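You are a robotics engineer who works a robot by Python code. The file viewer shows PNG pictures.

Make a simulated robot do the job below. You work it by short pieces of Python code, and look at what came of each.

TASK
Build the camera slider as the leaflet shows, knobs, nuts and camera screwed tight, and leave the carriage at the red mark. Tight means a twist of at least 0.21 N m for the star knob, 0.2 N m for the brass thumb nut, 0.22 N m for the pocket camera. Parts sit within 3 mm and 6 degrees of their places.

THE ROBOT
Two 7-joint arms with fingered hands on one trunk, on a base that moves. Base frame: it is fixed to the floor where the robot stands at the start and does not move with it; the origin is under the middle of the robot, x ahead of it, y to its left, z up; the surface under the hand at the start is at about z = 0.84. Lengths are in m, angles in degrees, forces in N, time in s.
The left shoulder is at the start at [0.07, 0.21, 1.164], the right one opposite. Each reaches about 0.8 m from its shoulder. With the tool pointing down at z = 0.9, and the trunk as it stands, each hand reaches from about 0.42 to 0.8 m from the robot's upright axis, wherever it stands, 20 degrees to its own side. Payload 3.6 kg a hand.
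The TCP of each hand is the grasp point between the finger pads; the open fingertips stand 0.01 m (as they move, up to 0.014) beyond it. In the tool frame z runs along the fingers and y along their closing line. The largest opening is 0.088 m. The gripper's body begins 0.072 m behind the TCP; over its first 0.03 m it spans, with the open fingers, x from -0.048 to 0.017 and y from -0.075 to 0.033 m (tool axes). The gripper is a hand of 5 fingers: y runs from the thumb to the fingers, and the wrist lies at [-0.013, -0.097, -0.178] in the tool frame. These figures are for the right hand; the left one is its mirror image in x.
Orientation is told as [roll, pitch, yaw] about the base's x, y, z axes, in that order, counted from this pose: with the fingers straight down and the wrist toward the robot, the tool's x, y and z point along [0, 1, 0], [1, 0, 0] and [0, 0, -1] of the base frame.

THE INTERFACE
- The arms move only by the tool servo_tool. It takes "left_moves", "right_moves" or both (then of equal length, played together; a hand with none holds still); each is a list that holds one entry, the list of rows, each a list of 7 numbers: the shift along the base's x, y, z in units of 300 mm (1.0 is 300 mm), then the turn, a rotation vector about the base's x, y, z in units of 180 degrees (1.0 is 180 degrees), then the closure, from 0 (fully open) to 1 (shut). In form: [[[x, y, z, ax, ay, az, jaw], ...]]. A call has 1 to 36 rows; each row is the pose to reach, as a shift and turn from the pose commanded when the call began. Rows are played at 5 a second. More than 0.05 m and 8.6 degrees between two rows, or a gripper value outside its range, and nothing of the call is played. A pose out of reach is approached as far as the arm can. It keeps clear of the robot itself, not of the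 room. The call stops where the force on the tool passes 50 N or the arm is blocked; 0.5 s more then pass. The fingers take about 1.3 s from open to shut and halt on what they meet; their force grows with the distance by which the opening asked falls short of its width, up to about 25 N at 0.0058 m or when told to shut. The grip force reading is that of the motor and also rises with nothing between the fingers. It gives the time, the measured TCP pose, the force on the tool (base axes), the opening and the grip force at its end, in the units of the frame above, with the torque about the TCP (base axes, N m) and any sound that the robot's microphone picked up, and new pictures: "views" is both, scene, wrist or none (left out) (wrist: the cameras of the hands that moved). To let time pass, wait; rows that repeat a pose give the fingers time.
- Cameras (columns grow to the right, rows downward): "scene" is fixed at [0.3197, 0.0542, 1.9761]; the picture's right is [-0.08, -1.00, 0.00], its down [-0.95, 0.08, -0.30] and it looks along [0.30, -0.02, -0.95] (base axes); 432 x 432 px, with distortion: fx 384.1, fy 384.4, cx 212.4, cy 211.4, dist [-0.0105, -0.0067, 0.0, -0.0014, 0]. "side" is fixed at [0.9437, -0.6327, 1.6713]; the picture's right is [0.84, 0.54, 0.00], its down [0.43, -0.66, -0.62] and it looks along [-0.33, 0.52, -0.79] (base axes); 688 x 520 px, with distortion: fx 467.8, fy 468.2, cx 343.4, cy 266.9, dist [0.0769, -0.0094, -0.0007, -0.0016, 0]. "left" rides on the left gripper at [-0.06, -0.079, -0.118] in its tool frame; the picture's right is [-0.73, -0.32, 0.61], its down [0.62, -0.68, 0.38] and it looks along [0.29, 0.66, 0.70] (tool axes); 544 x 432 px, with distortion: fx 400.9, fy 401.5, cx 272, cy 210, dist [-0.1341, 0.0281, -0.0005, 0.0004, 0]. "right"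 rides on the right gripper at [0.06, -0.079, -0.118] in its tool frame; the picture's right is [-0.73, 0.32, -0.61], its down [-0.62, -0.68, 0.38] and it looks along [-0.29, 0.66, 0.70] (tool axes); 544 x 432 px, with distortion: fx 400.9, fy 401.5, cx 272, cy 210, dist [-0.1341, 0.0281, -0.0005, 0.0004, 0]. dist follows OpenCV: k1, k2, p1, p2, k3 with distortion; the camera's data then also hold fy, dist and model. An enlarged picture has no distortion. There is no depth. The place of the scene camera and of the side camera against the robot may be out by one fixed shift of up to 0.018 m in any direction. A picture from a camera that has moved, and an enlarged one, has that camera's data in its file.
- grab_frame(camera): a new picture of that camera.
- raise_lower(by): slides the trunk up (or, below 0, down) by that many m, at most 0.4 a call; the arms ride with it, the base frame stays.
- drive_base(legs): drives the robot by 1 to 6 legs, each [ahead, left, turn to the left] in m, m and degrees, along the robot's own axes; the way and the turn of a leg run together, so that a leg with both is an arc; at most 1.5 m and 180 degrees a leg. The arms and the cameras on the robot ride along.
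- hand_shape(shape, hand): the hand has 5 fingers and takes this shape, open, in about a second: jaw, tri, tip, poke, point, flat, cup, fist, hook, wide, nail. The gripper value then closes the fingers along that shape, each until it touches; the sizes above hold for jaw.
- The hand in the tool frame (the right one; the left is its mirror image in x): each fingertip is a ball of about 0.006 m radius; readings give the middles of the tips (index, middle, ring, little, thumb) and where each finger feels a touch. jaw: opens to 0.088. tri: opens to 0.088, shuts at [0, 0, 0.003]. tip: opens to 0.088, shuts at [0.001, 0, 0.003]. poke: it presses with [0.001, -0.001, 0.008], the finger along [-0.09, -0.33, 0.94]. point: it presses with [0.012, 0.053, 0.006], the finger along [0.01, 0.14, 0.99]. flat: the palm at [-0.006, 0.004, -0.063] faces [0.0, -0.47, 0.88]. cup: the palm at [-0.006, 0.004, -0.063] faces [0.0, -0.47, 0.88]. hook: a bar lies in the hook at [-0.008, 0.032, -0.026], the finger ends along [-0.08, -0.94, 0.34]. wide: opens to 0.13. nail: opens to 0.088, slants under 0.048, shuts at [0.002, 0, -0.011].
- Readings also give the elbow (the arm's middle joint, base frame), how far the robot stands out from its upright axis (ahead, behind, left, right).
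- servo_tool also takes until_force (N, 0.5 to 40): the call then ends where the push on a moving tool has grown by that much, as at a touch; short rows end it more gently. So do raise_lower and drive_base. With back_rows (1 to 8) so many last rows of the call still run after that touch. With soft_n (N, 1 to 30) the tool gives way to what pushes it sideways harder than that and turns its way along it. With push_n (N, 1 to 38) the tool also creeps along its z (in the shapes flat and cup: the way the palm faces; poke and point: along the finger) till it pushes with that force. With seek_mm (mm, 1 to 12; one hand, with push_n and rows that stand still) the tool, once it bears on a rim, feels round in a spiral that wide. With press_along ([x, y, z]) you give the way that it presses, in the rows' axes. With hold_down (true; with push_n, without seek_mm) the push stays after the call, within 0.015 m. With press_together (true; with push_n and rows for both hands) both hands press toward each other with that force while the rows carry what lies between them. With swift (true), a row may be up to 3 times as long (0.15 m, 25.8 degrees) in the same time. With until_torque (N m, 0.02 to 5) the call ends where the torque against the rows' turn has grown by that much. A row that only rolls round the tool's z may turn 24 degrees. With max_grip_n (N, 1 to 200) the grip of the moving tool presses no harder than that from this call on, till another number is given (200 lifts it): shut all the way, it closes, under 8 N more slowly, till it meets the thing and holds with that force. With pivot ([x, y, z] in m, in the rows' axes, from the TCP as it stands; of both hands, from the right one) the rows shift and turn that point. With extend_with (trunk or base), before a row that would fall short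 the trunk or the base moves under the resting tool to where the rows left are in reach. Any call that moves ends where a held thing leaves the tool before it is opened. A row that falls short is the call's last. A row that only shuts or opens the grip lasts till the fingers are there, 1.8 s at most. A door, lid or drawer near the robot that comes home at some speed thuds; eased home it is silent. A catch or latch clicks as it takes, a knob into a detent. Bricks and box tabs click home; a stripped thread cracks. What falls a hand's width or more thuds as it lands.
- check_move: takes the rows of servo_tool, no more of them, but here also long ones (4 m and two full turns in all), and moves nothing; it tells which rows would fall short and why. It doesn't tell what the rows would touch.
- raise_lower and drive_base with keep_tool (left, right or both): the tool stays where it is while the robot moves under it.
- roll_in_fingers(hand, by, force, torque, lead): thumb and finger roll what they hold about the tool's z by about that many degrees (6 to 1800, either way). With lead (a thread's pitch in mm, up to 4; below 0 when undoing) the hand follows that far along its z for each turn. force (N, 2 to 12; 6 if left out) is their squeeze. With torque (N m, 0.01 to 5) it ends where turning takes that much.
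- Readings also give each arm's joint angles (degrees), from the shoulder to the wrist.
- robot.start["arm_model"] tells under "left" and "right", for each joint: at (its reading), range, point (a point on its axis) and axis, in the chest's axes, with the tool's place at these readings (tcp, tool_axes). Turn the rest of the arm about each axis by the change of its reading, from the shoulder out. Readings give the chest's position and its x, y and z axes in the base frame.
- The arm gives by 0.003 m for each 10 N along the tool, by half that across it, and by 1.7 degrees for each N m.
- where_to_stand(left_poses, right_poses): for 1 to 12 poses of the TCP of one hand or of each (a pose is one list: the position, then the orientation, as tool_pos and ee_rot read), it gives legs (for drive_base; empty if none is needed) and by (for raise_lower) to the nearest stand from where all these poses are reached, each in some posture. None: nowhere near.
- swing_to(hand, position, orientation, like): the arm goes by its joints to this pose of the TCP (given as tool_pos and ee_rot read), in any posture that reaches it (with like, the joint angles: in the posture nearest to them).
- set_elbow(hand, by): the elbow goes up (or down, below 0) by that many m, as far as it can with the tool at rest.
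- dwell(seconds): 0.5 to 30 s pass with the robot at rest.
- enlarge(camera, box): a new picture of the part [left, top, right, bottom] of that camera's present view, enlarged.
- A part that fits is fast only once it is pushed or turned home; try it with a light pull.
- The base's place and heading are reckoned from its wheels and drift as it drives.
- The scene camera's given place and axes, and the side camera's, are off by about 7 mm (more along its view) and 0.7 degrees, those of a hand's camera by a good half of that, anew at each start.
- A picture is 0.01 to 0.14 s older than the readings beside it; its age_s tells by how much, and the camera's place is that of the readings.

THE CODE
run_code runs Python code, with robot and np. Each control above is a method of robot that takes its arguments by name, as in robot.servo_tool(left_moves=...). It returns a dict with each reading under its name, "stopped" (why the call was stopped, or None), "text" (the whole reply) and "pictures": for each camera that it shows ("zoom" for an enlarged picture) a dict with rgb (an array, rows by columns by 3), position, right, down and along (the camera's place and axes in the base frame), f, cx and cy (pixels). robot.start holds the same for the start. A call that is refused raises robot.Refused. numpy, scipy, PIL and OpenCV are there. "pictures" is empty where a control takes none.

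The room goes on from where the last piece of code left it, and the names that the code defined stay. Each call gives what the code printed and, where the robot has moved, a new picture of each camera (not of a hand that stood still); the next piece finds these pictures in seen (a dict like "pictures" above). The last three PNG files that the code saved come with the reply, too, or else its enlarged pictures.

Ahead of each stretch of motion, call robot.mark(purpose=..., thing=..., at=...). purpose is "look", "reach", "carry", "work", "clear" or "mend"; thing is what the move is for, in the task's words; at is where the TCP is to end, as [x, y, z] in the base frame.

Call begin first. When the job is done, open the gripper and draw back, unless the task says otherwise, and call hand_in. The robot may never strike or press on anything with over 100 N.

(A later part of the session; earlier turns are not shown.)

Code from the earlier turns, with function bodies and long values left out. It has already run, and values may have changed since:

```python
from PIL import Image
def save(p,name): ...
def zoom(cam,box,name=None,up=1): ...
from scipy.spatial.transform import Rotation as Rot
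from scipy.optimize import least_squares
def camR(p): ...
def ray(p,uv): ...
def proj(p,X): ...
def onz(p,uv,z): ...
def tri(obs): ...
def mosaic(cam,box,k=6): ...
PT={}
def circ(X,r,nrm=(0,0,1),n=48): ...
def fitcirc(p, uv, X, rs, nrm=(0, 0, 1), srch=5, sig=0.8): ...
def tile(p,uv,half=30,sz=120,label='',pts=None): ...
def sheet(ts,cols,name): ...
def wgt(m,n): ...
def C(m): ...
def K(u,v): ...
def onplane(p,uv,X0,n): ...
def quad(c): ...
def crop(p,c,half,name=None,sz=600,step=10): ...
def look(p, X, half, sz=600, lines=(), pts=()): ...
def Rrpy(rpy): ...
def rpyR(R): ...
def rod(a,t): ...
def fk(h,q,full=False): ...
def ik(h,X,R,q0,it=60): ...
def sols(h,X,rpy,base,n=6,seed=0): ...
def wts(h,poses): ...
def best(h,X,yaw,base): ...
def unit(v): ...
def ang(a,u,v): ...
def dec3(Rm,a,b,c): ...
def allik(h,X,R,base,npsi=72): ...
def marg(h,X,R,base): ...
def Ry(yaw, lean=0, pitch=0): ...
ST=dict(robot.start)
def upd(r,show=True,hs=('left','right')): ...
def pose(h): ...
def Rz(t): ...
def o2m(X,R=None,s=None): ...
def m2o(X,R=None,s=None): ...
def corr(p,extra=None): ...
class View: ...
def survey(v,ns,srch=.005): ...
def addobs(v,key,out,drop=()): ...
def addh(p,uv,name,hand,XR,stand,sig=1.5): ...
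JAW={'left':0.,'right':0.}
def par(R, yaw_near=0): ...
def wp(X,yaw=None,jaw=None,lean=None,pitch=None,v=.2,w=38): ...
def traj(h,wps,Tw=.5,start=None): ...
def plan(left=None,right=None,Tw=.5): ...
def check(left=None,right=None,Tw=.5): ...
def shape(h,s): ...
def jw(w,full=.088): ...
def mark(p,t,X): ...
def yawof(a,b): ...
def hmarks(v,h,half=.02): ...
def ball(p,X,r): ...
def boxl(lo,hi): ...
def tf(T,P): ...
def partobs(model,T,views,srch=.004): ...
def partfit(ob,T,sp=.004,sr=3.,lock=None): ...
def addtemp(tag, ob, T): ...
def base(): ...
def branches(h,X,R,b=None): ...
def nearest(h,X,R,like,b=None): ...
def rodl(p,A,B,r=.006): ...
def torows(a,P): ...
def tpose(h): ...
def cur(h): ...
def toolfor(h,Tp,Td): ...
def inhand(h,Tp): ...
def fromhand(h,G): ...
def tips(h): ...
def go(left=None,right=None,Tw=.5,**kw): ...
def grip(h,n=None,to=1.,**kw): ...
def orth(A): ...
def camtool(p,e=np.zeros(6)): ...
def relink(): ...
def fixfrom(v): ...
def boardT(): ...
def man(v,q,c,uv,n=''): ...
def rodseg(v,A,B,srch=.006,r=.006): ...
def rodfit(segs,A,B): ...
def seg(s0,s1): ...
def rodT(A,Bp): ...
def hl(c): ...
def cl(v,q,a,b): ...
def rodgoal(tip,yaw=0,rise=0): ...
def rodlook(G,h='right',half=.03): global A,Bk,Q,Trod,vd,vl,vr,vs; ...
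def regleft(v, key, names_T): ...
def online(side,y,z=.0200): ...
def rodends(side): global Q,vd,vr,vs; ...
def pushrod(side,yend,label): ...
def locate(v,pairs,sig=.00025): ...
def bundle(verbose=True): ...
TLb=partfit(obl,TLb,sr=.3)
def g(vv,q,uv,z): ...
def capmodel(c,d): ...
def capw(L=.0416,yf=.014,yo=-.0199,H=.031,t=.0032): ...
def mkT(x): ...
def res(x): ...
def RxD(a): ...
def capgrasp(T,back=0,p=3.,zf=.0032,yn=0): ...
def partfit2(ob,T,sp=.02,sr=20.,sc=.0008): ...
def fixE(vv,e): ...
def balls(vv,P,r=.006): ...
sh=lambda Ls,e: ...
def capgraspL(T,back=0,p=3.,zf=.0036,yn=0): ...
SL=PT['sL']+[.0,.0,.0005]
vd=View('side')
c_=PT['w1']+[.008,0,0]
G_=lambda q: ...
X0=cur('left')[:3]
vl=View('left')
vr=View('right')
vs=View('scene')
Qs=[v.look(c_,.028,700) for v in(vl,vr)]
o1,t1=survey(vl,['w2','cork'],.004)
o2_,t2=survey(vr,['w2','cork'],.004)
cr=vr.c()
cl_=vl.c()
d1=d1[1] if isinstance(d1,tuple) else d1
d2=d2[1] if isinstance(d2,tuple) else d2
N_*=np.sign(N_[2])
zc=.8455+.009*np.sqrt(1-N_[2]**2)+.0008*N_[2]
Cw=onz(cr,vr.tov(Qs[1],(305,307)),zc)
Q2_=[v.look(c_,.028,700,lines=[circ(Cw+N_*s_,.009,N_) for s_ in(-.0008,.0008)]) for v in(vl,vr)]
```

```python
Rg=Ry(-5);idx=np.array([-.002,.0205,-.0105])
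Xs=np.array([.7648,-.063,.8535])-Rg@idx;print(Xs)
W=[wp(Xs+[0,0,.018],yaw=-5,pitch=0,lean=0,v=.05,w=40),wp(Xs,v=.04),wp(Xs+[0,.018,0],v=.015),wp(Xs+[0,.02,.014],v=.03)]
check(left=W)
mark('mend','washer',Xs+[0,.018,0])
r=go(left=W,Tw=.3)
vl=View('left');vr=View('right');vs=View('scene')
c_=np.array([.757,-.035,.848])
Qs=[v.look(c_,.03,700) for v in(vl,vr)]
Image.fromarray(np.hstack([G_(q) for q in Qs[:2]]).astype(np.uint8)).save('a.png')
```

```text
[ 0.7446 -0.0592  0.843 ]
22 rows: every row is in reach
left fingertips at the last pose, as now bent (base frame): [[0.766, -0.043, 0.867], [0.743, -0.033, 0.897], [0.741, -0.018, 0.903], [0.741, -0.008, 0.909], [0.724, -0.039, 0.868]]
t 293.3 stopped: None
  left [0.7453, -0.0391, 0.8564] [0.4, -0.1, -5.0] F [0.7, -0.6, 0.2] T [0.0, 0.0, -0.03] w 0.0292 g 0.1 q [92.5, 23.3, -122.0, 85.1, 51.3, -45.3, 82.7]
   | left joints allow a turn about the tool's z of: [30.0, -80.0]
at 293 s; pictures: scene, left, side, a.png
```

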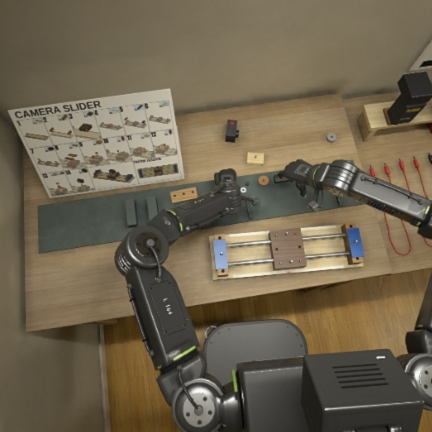

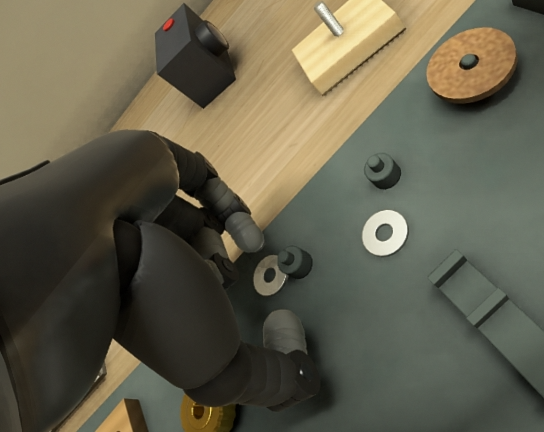

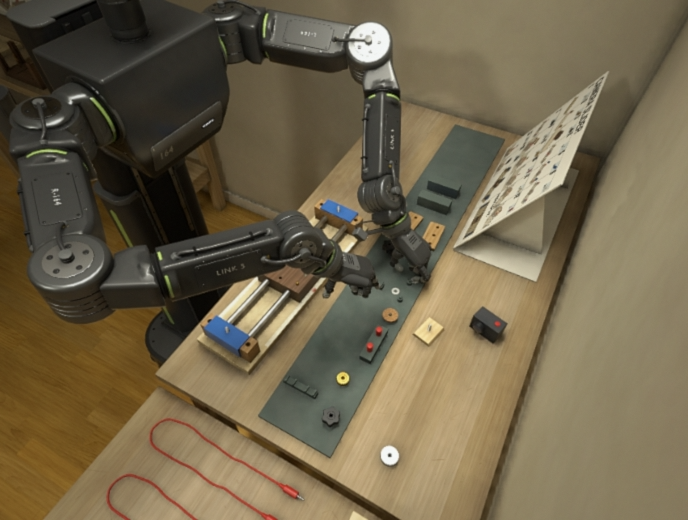

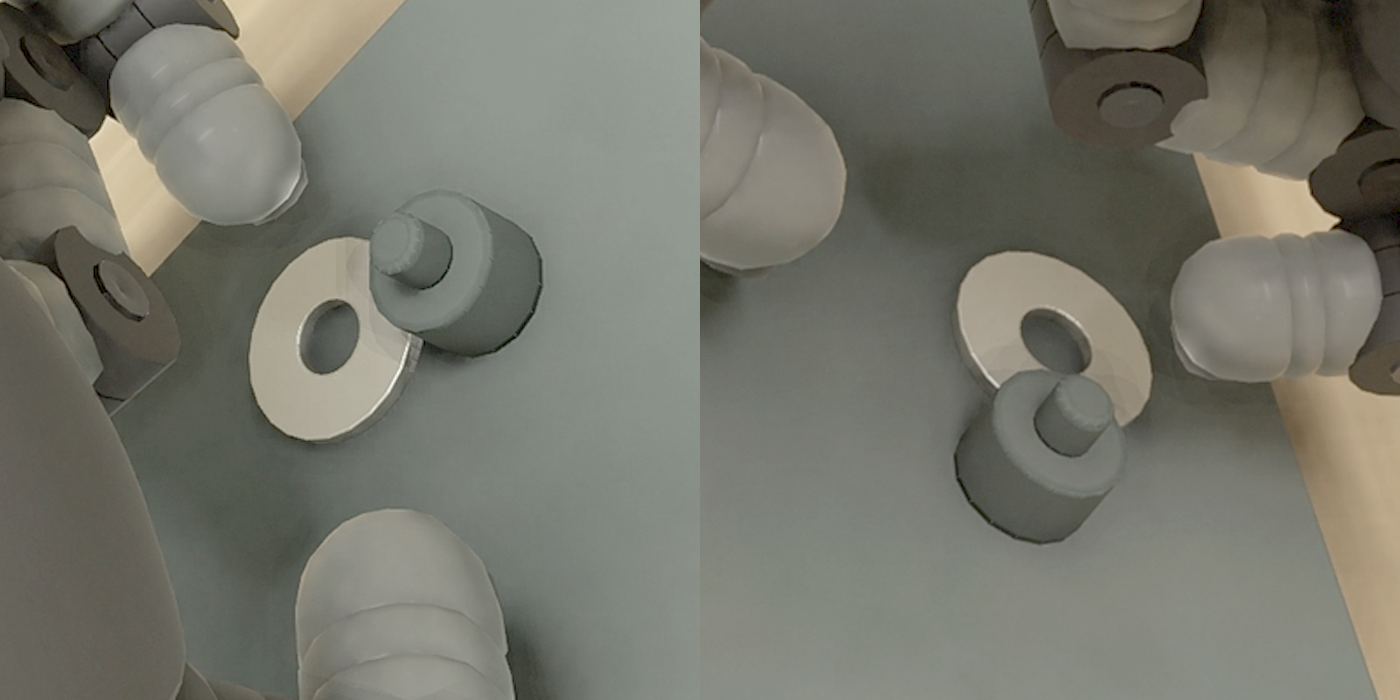

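```python
o1,t1=survey(vl,['w2','cork'],.004);o2_,t2=survey(vr,['w2','cork'],.004)
locate(vr,[(n,o2_[n]) for n in o2_]);locate(vl,[(n,o1[n]) for n in o1])
W1,e=tri([(vl.c(),vl.tov(Qs[0],(328,337))),(vr.c(),vr.tov(Qs[1],(356,343)))]);print(W1,e)
u1=vl.fit(W1,.0033,.002)[0];u2=vr.fit(W1,.0033,.002)[0];W1,e=tri([(vl.c(),u1),(vr.c(),u2)]);print(W1,e)
d=W1-PT['w1'];print('from pedestal',d,np.linalg.norm(d[:2]),np.degrees(np.arctan2(d[1],d[0]))-90)
# plate and camera are in view: keep pictures for later
pl_=vl.look([.841,-.133,.852],.045,700);pc_=vl.look([.935,-.064,.862],.055,700);KEEP={'vl1':(vl,pl_,pc_)}
Image.fromarray(np.hstack([pl_['rgb'],pc_['rgb']]).astype(np.uint8)).save('a.png')
```

```text
res mm [[0.08, -0.01], [-0.06, 0.01]]
right true-read [-1.9 -0.3  0.2] true [ 0.6987 -0.1996  0.9599]
res mm [[0.07, -0.02], [-0.02, 0.09]]
left true-read [-1.   0.7 -0.3] true [ 0.7443 -0.0384  0.8561]
[ 0.7587 -0.0335  0.8472] [0.1, 0.1]
[ 0.7581 -0.0339  0.8479] [0.05, 0.05]
from pedestal [ 0.0056  0.0136 -0.0072] 0.014669140830314316 -22.265148494826207
at 293 s; pictures: a.png
```

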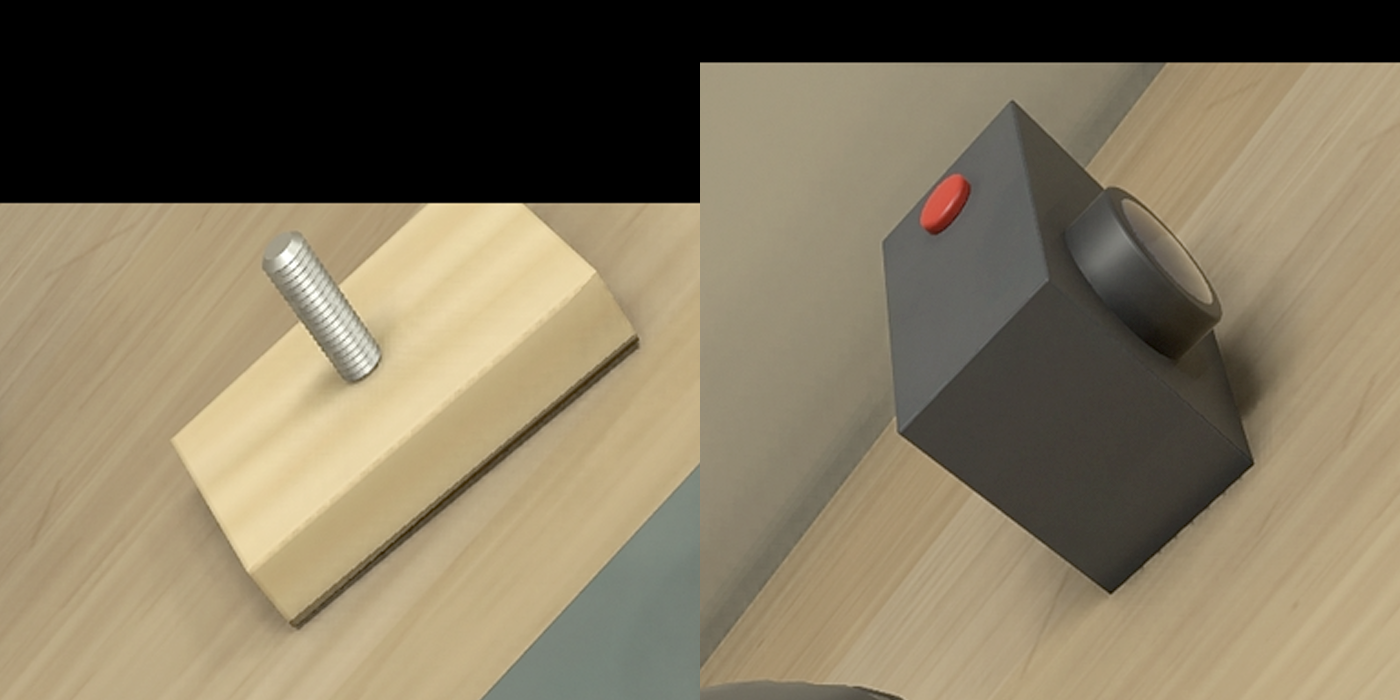

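```python
W1=np.array([.7585,-.0337,.8472])
NAIL={'left':np.array([-.0023,0,-.0115]),'right':np.array([.0023,0,-.0115])}
Rg=Ry(-27);Xg=W1-Rg@NAIL['left'];Xg[2]=.8465
mark('mend','washer',Xg)
r=go(left=[wp(Xg+[0,0,.010],yaw=-27,lean=0,pitch=0,jaw=jw(.028),v=.04),wp(Xg,v=.03)],Tw=.3)
vl=View('left');o1,t1=survey(vl,['w2','cork'],.004);locate(vl,[(n,o1[n]) for n in o1]+[(W1,vl.fit(W1,.0033,.002)[0])])
X,R=tpose('left');print('washer in tool',R.T@(W1-X)*1e3)
q=vl.look(W1,.03,700,lines=balls(vl,tips('left')[[0,4]]));q2=View('right').look(W1,.03,700)
Image.fromarray(np.hstack([G_(q),G_(q2)]).astype(np.uint8)).save('a.png')
```

```text
t 295.0 stopped: None
  left [0.7616, -0.0334, 0.8475] [-0.3, -0.2, -27.1] F [0.5, -0.4, -0.2] T [-0.02, -0.03, -0.01] w 0.0283 g 0.0 q [91.0, 25.4, -122.6, 77.0, 69.6, -26.8, 44.6]
   | left joints allow a turn about the tool's z of: [0.0, -110.0]
res mm [[-0.0, -0.01], [-0.05, 0.05], [0.13, 0.03]]
left true-read [-1.1  1.1 -0.9] true [ 0.7605 -0.0323  0.8466]
washer in tool [-2.1148 -1.1418 -0.6038]
at 295 s; pictures: scene, left, side, a.png
```

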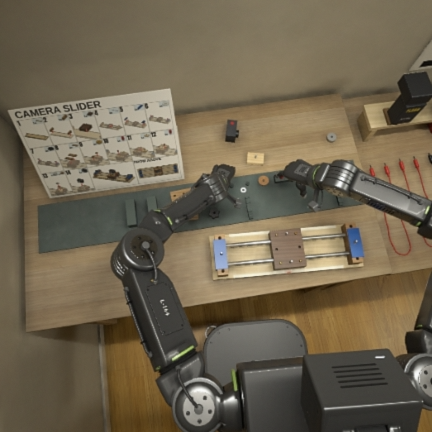

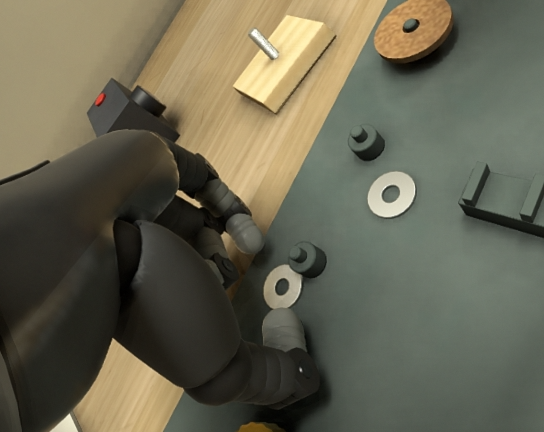

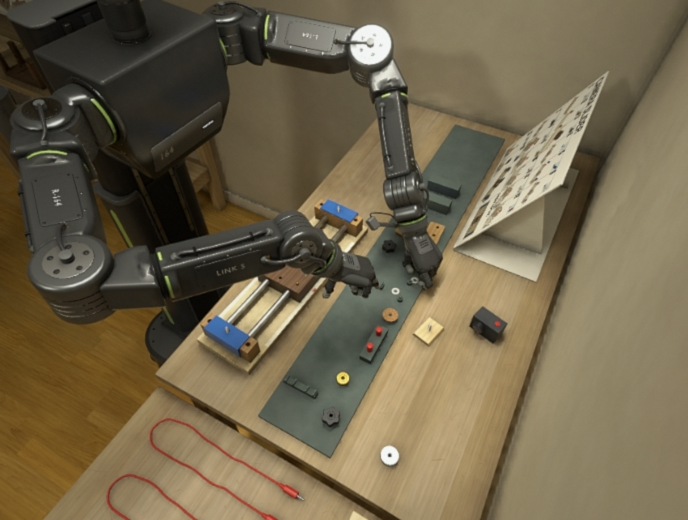

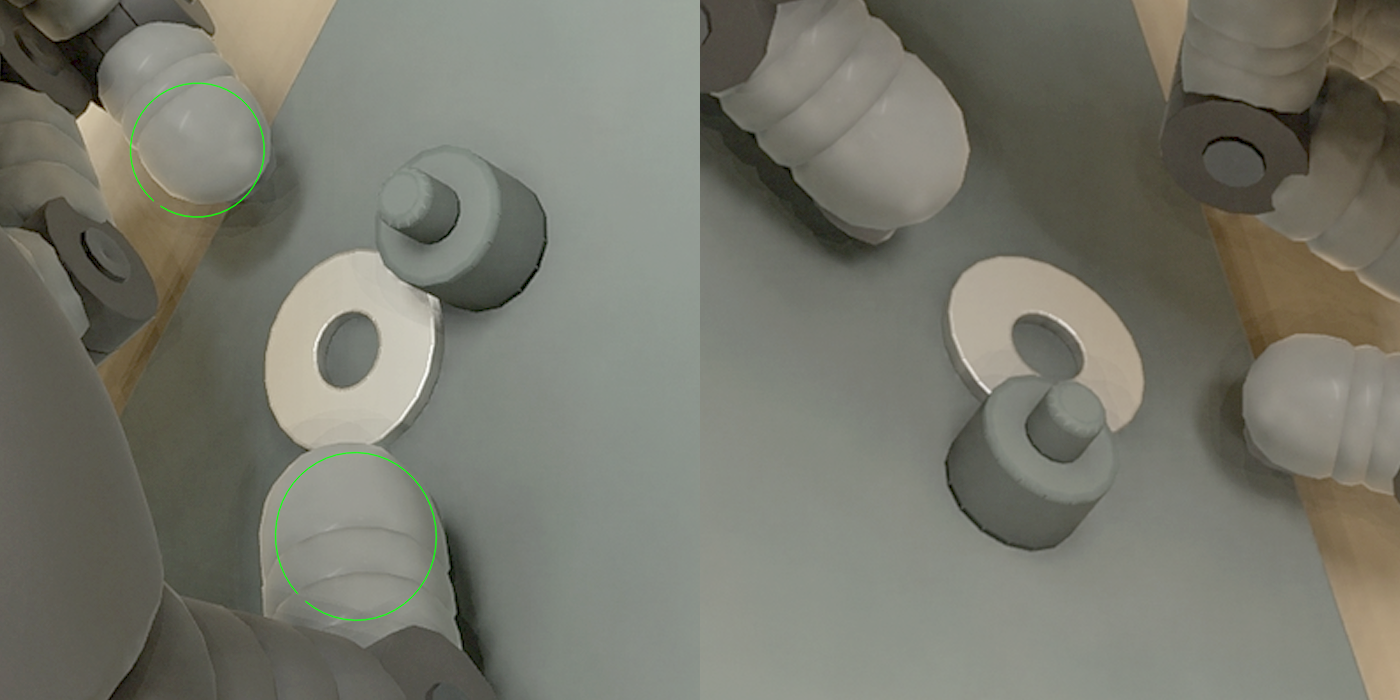

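```python
def rows_still(n,j,d=(0,0,0)): return [[[d[0]/.3,d[1]/.3,d[2]/.3,0,0,0,float(j)] for _ in range(n)]]
def sv(h,rows,show=True,**kw):
    r=robot.servo_tool(**{h+'_moves':rows},views='none',**kw);JAW[h]=float(rows[0][-1][6]);upd(r,show,(h,));return r
d=R[:,1]*-.001+[0,0,-.002]
r=sv('left',rows_still(6,JAW['left'],d),push_n=3)
r=sv('left',rows_still(5,1.),push_n=3,max_grip_n=5);print(ST['left_fingertips'])
vl=View('left');q=vl.look(W1,.025,700);q2=View('right').look(W1,.025,700)
Image.fromarray(np.hstack([G_(q),G_(q2)]).astype(np.uint8)).save('a.png')
```

```text
t 296.8 stopped: None
  left [0.7596, -0.032, 0.8414] [-0.3, -0.3, -27.1] F [0.0, -0.3, 3.0] T [-0.03, -0.05, 0.01] w 0.0281 g 0.0 q [90.2, 25.4, -122.5, 76.7, 68.4, -26.4, 45.4]
   | left_mean force: [0.51, 0.19, 1.37]
   | left_touch: [[-0.0049, 0.0178, -0.0052], -, -, -, -]
   | right_mean force: [-0.07, 0.05, -0.04]
   | left joints allow a turn about the tool's z of: [0.0, -110.0]
t 298.6 stopped: None
  left [0.7595, -0.0322, 0.8413] [-0.3, -0.2, -27.1] F [1.2, -1.0, 2.5] T [0.02, 0.03, 0.0] w 0.0119 g 5.0 q [90.2, 25.4, -122.5, 76.7, 68.5, -26.4, 45.2]
   | left_mean force: [0.69, -0.26, 2.66]
   | left_touch: [[-0.0001, 0.0072, -0.0061], -, -, -, [0.001, -0.0102, -0.005]]
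   | right_mean force: [-0.12, -0.13, -0.02]
   | left joints allow a turn about the tool's z of: [0.0, -110.0]
[[-0.0014, 0.0109, -0.0116], [0.007, -0.0026, -0.0452], [0.02, -0.006, -0.0506], [0.029, -0.0074, -0.0553], [-0.002, -0.014, -0.0111]]
at 299 s; pictures: scene, left, side, a.png
```

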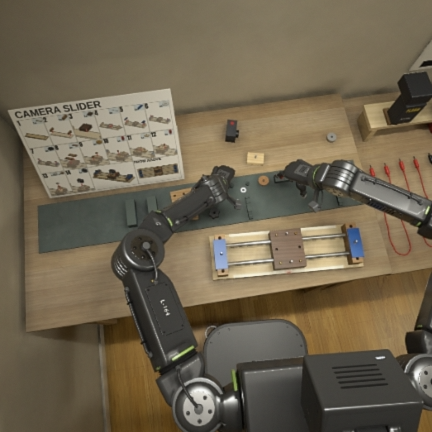

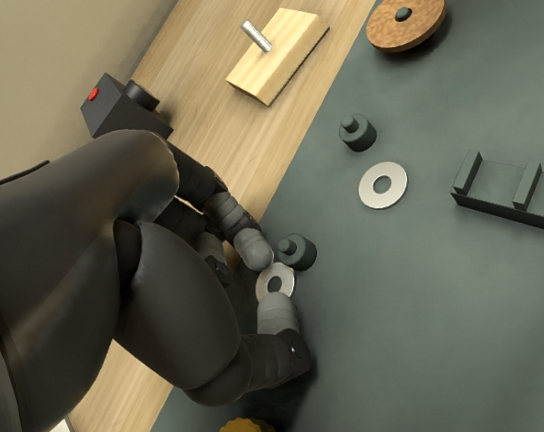

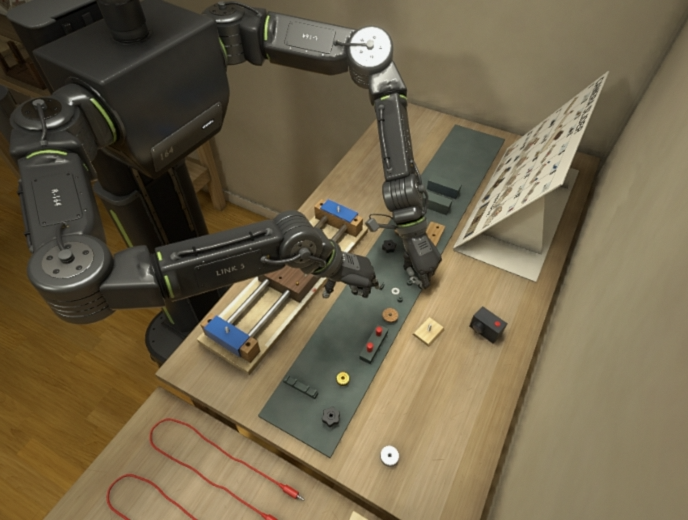

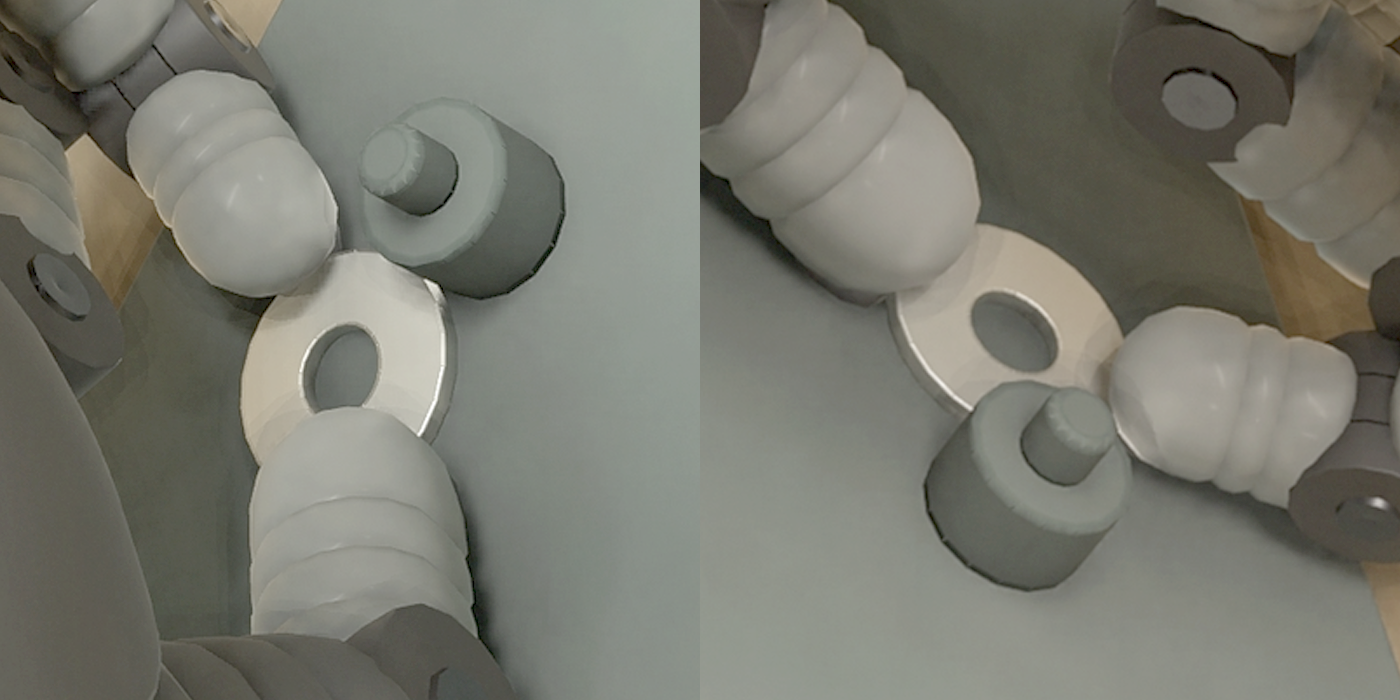

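```python
X0=cur('left')[:3];away=Ry(-27)[:,0]
Gw=np.array([-.002,-.0015,-.006])
Rg=Ry(-80);Xq=SL+[0,0,.012]-Rg@Gw
W=[wp(X0+away*.002+[0,0,.012],v=.03),wp(X0+away*.002+[0,0,.032],v=.04),wp([.66,-.015,.935],yaw=-55,v=.12),wp(Xq+[.02,0,.02],yaw=-80,lean=0,pitch=0,v=.12),wp(Xq,v=.05)]
check(left=W)
mark('carry','washer',Xq)
r=go(left=W,Tw=.4)
vl=View('left');vd=View('side');vs=View('scene')
X,R=tpose('left');Wn=X+R@Gw
Qs=[v.look(Wn-[0,0,.006],.025,500,lines=[circ(Wn,.009),circ(Wn,.0033),circ(SL,.002)]) for v in(vl,vd,vs)]
Image.fromarray(np.hstack([G_(q) for q in Qs]).astype(np.uint8)).save('a.png')
```

```text
20 rows: every row is in reach
left fingertips at the last pose, as now bent (base frame): [[0.535, -0.005, 0.933], [0.541, 0.01, 0.968], [0.554, 0.016, 0.973], [0.563, 0.018, 0.978], [0.531, 0.019, 0.933]]
t 303.5 stopped: None
  left [0.5361, 0.0063, 0.9234] [0.1, 0.1, -79.9] F [0.6, -1.2, 0.1] T [0.0, 0.0, 0.01] w 0.0105 g 4.9 q [101.1, 58.7, -120.1, 122.8, 99.8, -34.9, -26.5]
   | left_touch: [[-0.0001, 0.0062, -0.005], -, -, -, [-0.0003, -0.0114, -0.0052]]
   | left joints allow a turn about the tool's z of: [160.0, -10.0]
at 303 s; pictures: scene, left, side, a.png
```

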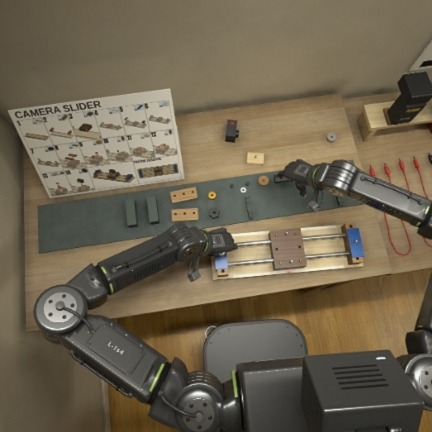

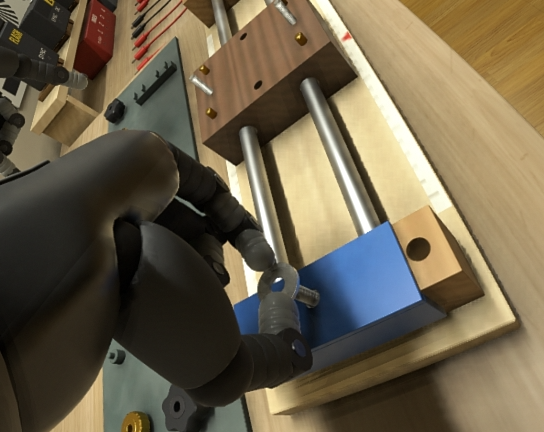

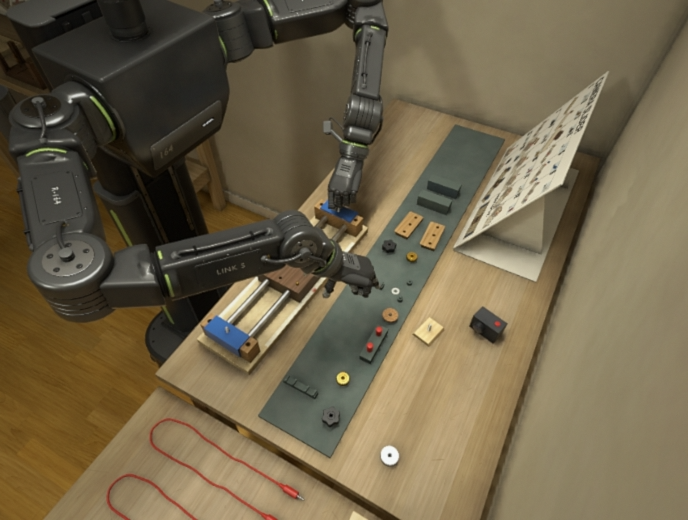

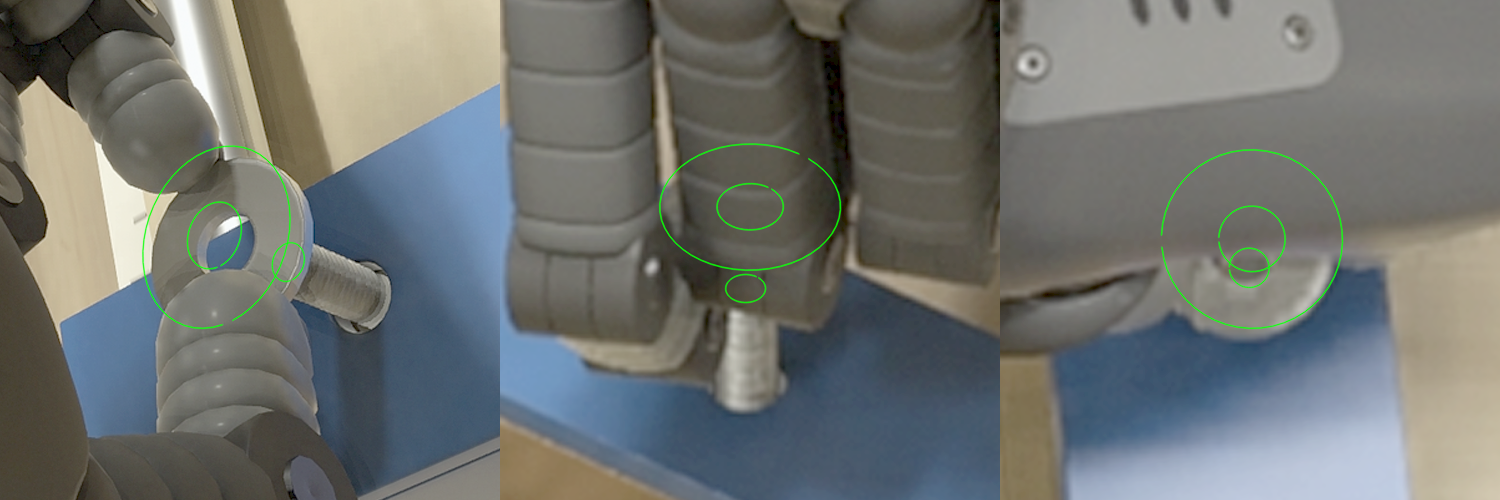

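```python
uvn=vl.fit(tf(TLb,[-.047,0,0]),.0045,.004)[0]
Qs=[vl.look(Wn-[0,0,.008],.018,700),vs.look(Wn,.018,700)]
Image.fromarray(np.hstack([G_(q) for q in Qs]).astype(np.uint8)).save('a.png')
print(onz(vl.c(),uvn,TLb[0][2])-tf(TLb,[-.047,0,0]))
```

```text
[0.0001 0.     0.    ]
at 303 s; pictures: a.png
```

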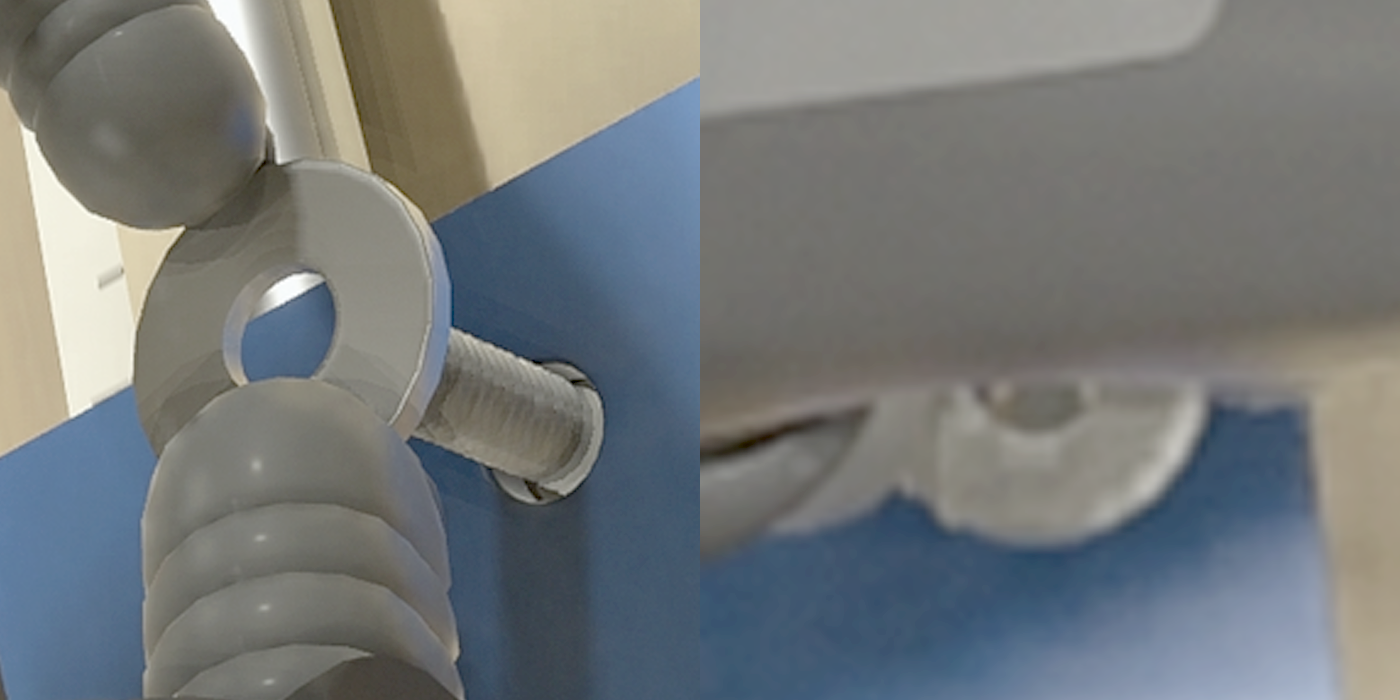

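```python
def ringfit(obs,C0,N0=(0,0,1),st=15.,sc=.0004):
    # obs: (view,q,radius,height along normal,[uv]) ; returns centre, normal
    rs=[]
    for v,q,rad,hh,uvs in obs:
        c=v.c()
        for uv in uvs:
            d=ray(c,v.tov(q,uv));d=d[1] if isinstance(d,tuple) else d;rs.append((np.array(c['position']),unit(d),rad,hh,v.cam in('left','right')))
    def mk(x): return C0+x[:3],Rot.from_rotvec([x[3],x[4],0]).apply(np.array(N0,float))
    def res(x):
        C_,N=mk(x);out=[]
        for o,d,rad,hh,hand in rs:
            o=o+(x[5:8] if hand else 0);Cc=C_+N*hh;t=(Cc-o)@N/(d@N);out.append((np.linalg.norm(o+t*d-Cc)-rad)*1000)
        return np.array(out)
    s=least_squares(lambda x:np.r_[res(x)/.2,x[:3]/.005,x[3:5]/np.radians(st),x[5:8]/sc],np.zeros(8),x_scale=1e-3)
    C_,N=mk(s.x);print('ring',C_.round(4),'tilt deg',np.degrees(s.x[3:5]).round(1),'rms',res(s.x).std().round(2),'cam',(s.x[5:]*1e3).round(1));return C_,N,s.x[5:]
Cw,Nw,e=ringfit([(vl,Qs[0],.009,0,[(330,165),(380,188),(420,240),(434,310),(422,375),(398,420),(185,232),(150,290),(133,370),(145,440)]),(vl,Qs[0],.0033,0,[(290,265),(330,285),(337,320),(322,365),(240,298),(223,345)]),
 (vs,Qs[1],.009,0,[(508,400),(480,480),(420,525),(340,537),(260,520)]),(vs,Qs[1],.0033,0,[(395,395),(340,433),(285,405)])],Wn)
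print('washer-stud',Cw-SL); fixE(vl,e);X,R=tpose('left');print('in tool',R.T@(Cw-X)*1e3)
print('stud base seen',onz(vl.c(),vl.tov(Qs[0],(545,432)),.9047)+e-SL)
```

```text
ring [0.5327 0.0081 0.9281] tilt deg [ 2.1 -4. ] rms 0.14 cam [-0.4 -0.2 -0.1]
washer-stud [0.0002 0.0005 0.01  ]
left true [0.5354 0.0065 0.9231]
in tool [-2.3944 -2.0282 -5.0097]
stud base seen [-0.0006  0.0004 -0.0135]
at 303 s; pictures: none, as the robot has not moved
```

```python
X0=cur('left')[:3];Xe=X0+[-.0004,-.0003,-.0203]
mark('carry','washer',Xe)
r=go(left=[wp(X0+[-.0004,-.0003,-.005],v=.02),wp(Xe,v=.015)],Tw=.3,until_force=1.8)
vl=View('left');vd=View('side');vs=View('scene')
Qs=[v.look(SL-[0,0,.008],.022,500) for v in(vl,vd,vs)]
Image.fromarray(np.hstack([G_(q) for q in Qs]).astype(np.uint8)).save('a.png')
```

```text
t 305.3 stopped: stopped in row 6 (left hand): the force on the tool changed by as much as was asked; the commanded pose now lies on the row's line, as far along as the tool got
  left [0.5347, 0.0068, 0.9098] [0.1, 0.1, -79.9] F [0.2, -0.1, -0.6] T [0.0, 0.0, -0.02] w 0.0103 g 4.7 q [99.3, 58.2, -120.5, 122.3, 98.2, -33.5, -26.3]
   | left_touch: [[-0.0008, 0.0065, -0.0052], -, -, -, [0.0, -0.0095, -0.0052]]
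   | left joints allow a turn about the tool's z of: [170.0, -10.0]
   | stopped in row 6 (left hand): the force on the tool changed by as much as was asked; the commanded pose now lies on the row's line, as far along as the tool got
at 305 s; pictures: scene, left, side, a.png
```

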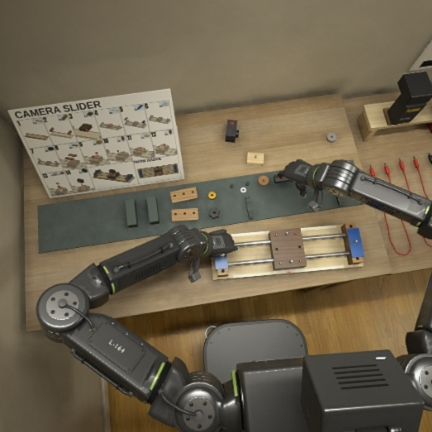

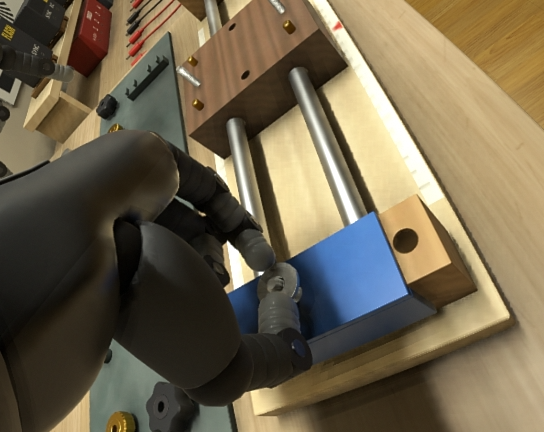

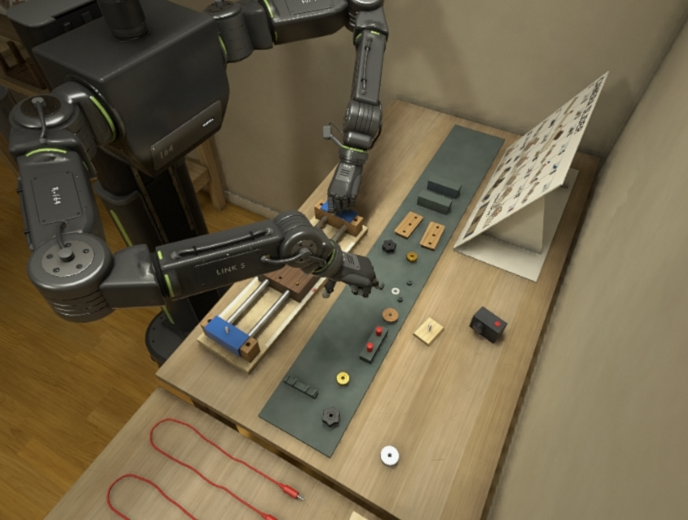

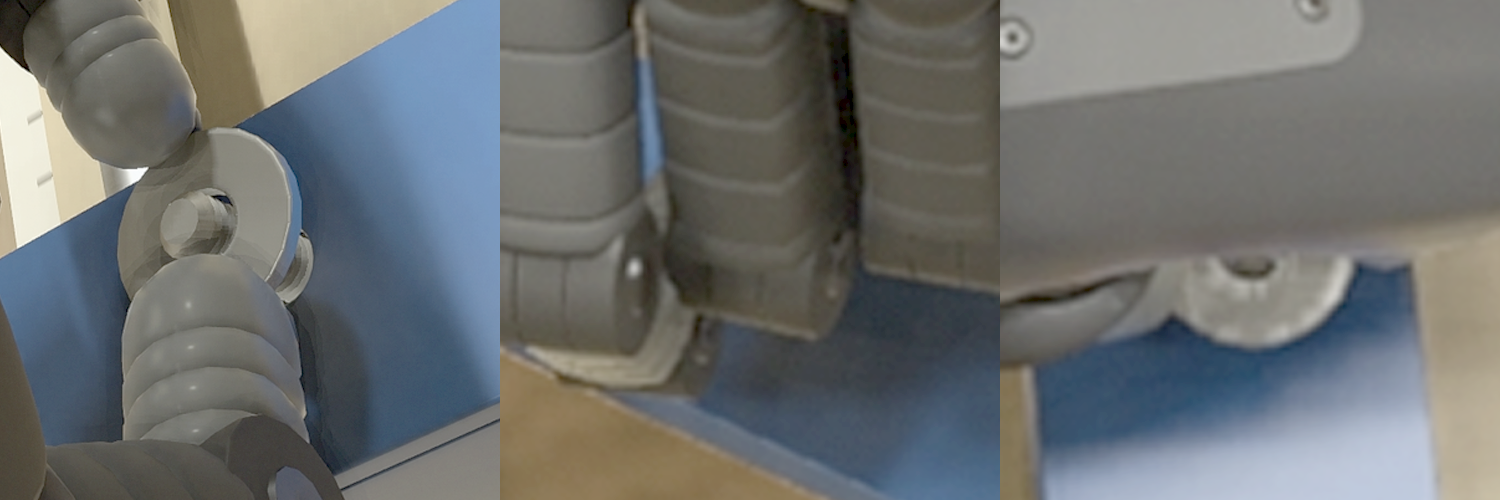

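```python
X0=cur('left')[:3];Xe=np.r_[X0[:2]+[0,.0003],.9032]
r=go(left=[wp(Xe,v=.015)],Tw=.3,until_force=4)
X0=cur('left')[:3]
mark('clear','washer',X0+[0,0,.035])
JAW['left']=jw(.011)
r=go(left=[wp(X0+[0,0,.0002],v=.0005,jaw=jw(.026)),wp(X0+[0,0,.035],v=.06)],Tw=.3)
vl=View('left');vd=View('side');vs=View('scene')
Qs=[v.look(SL-[0,0,.008],.022,500,lines=[circ(np.r_[SL[:2],.9063],.009)]) for v in(vl,vd,vs)]
Image.fromarray(np.hstack([G_(q) for q in Qs]).astype(np.uint8)).save('a.png')
```

```text
t 306.4 stopped: None
  left [0.5348, 0.0057, 0.9035] [0.1, 0.2, -79.9] F [1.0, -1.4, 1.7] T [-0.01, 0.01, -0.01] w 0.01 g 4.7 q [98.4, 57.9, -120.7, 121.8, 97.6, -32.9, -26.5]
   | left_touch: [[0.0006, 0.0054, -0.0051], -, -, -, [0.0011, -0.0117, -0.0053]]
   | left joints allow a turn about the tool's z of: [170.0, -10.0]
t 308.7 stopped: None
  left [0.5361, 0.0063, 0.9384] [0.1, 0.1, -79.9] F [1.1, 0.4, 0.4] T [-0.02, -0.03, 0.0] w 0.025 g 0.1 q [101.9, 59.7, -117.7, 123.8, 100.9, -37.5, -25.9]
   | left joints allow a turn about the tool's z of: [160.0, -170.0]
at 309 s; pictures: scene, left, side, a.png
```

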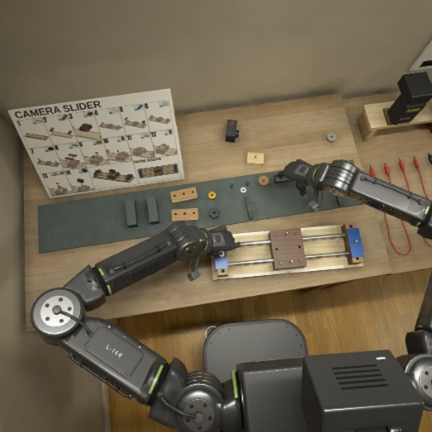

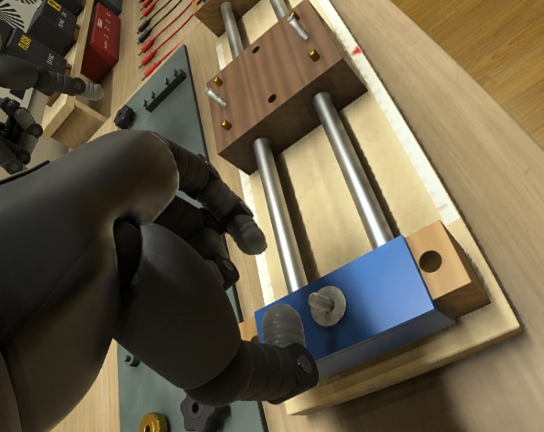

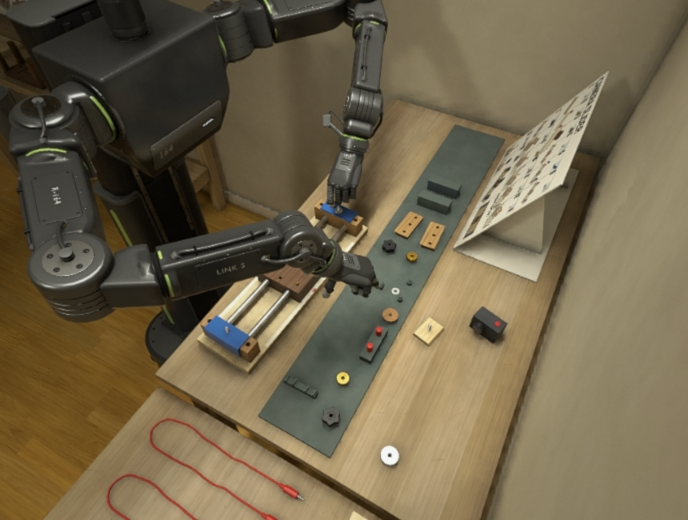

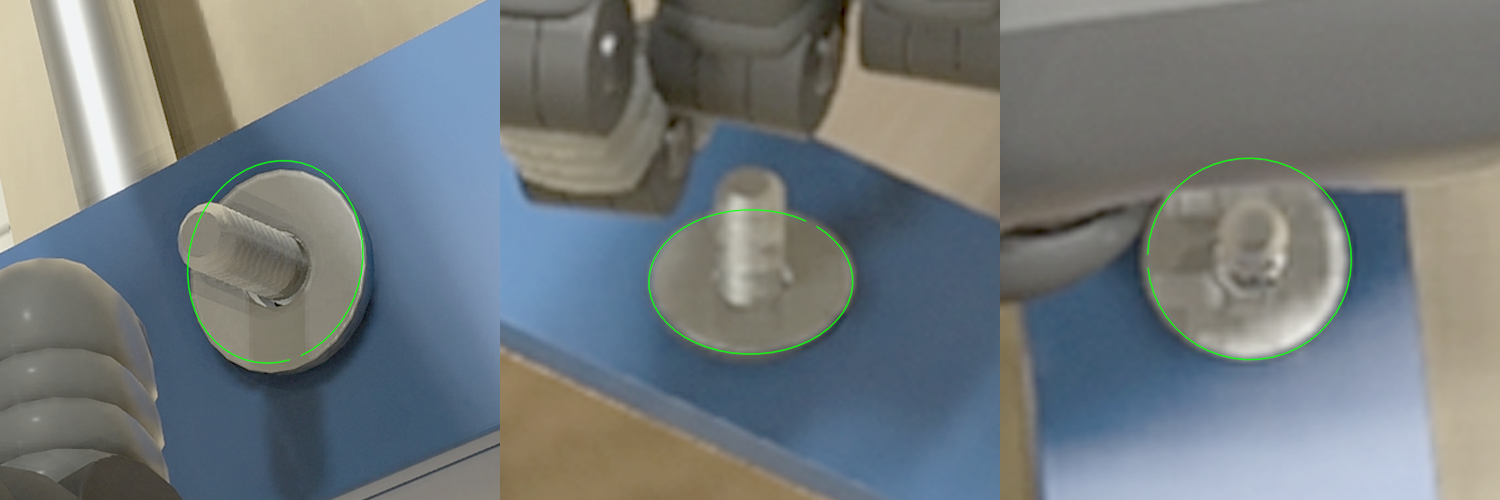

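```python
vr=View('right');o2_,t2=survey(vr,['w2','cork'],.004);locate(vr,[(n,o2_[n]) for n in o2_])
c_=np.array([.735,-.09,.85]);Qs=[v.look(c_,.04,500) for v in(vr,vd,vs)]
def gridl(c,z,n=4,st=.01): return [np.array([[c[0]+i*st,c[1]-n*st,z],[c[0]+i*st,c[1]+n*st,z]]) for i in range(-n,n+1)]+[np.array([[c[0]-n*st,c[1]+i*st,z],[c[0]+n*st,c[1]+i*st,z]]) for i in range(-n,n+1)]
Image.fromarray(np.hstack([G_(q) for q in Qs]).astype(np.uint8)).save('a.png')
```

```text
res mm [[0.07, 0.05], [-0.07, 0.0]]
right true-read [-1.8 -0.3 -0. ] true [ 0.6988 -0.1991  0.9598]
at 309 s; pictures: a.png
```

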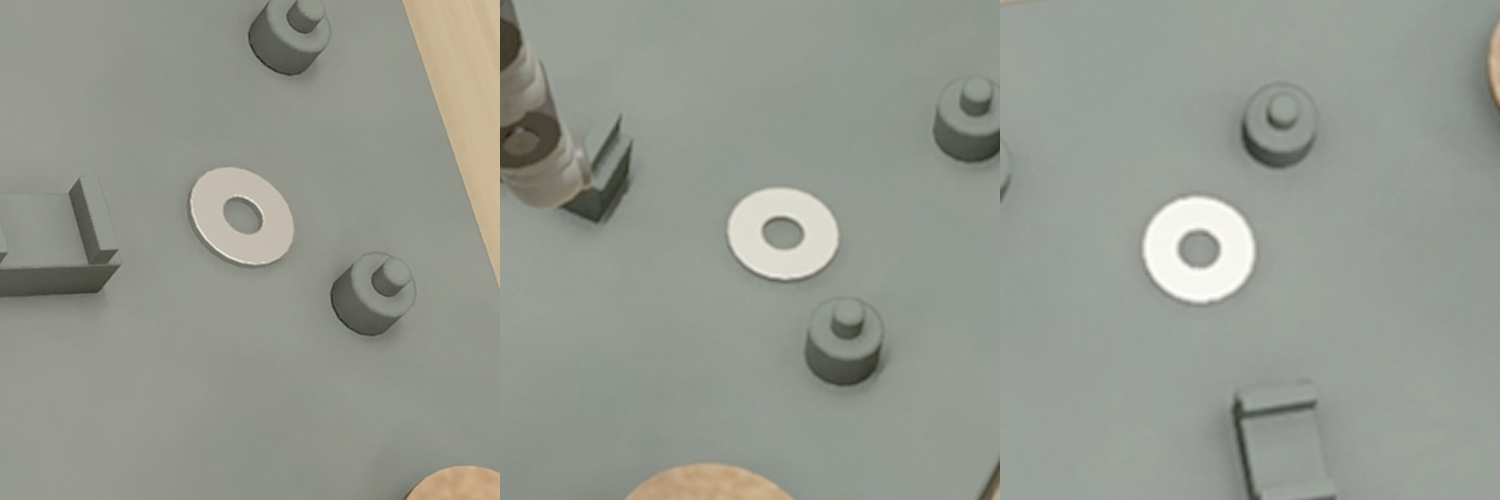

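```python
W2=PT['w2'].copy();Rg=Ry(92);Xg=W2-Rg@NAIL['right'];Xg[2]=.847
W=[wp(Xg+[-.008,-.03,.05],yaw=85,jaw=jw(.028),v=.12),wp(Xg+[0,0,.022],yaw=92,lean=0,pitch=0,v=.08),wp(Xg,v=.04)]
check(right=W)
mark('reach','washer',Xg)
r=go(right=W,Tw=.4);print(ST['right_fingertips'])
vr=View('right');u=vr.fit(W2,.0033,.003)[0];locate(vr,[(W2,u)])
X,R=tpose('right');print('washer in tool',R.T@(W2-X)*1e3)
vs=View('scene');vl=View('left');tp=tips('right')[[0,4]]
Image.fromarray(np.hstack([G_(v.look(W2,.03,500,lines=balls(v,tp))) for v in(vr,vs,View('side'))]).astype(np.uint8)).save('a.png')
```

```text
14 rows: every row is in reach
right fingertips at the last pose, as now bent (base frame): [[0.738, -0.035, 0.845], [0.748, -0.085, 0.887], [0.761, -0.088, 0.894], [0.77, -0.089, 0.899], [0.742, -0.133, 0.846]]
t 311.9 stopped: None
  right [0.7432, -0.0804, 0.8463] [0.2, 0.0, 92.1] F [-0.1, -0.4, -0.2] T [0.0, 0.0, -0.01] w 0.0282 g 0.0 q [71.8, -5.3, -78.1, 21.0, 107.9, -65.9, -77.8]
   | right joints allow a turn about the tool's z of: [40.0, 0.0]
[[0.0009, 0.0201, -0.0098], [-0.0063, -0.0025, -0.039], [-0.0207, -0.006, -0.0461], [-0.0308, -0.006, -0.0523], [0.0012, -0.0209, -0.0105]]
res mm [[0.01, 0.0]]
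right true-read [-1.8  0.3  0.4] true [ 0.7414 -0.0801  0.8467]
washer in tool [ 4.6275 -1.9612 -0.4443]
at 312 s; pictures: scene, right, side, a.png
```

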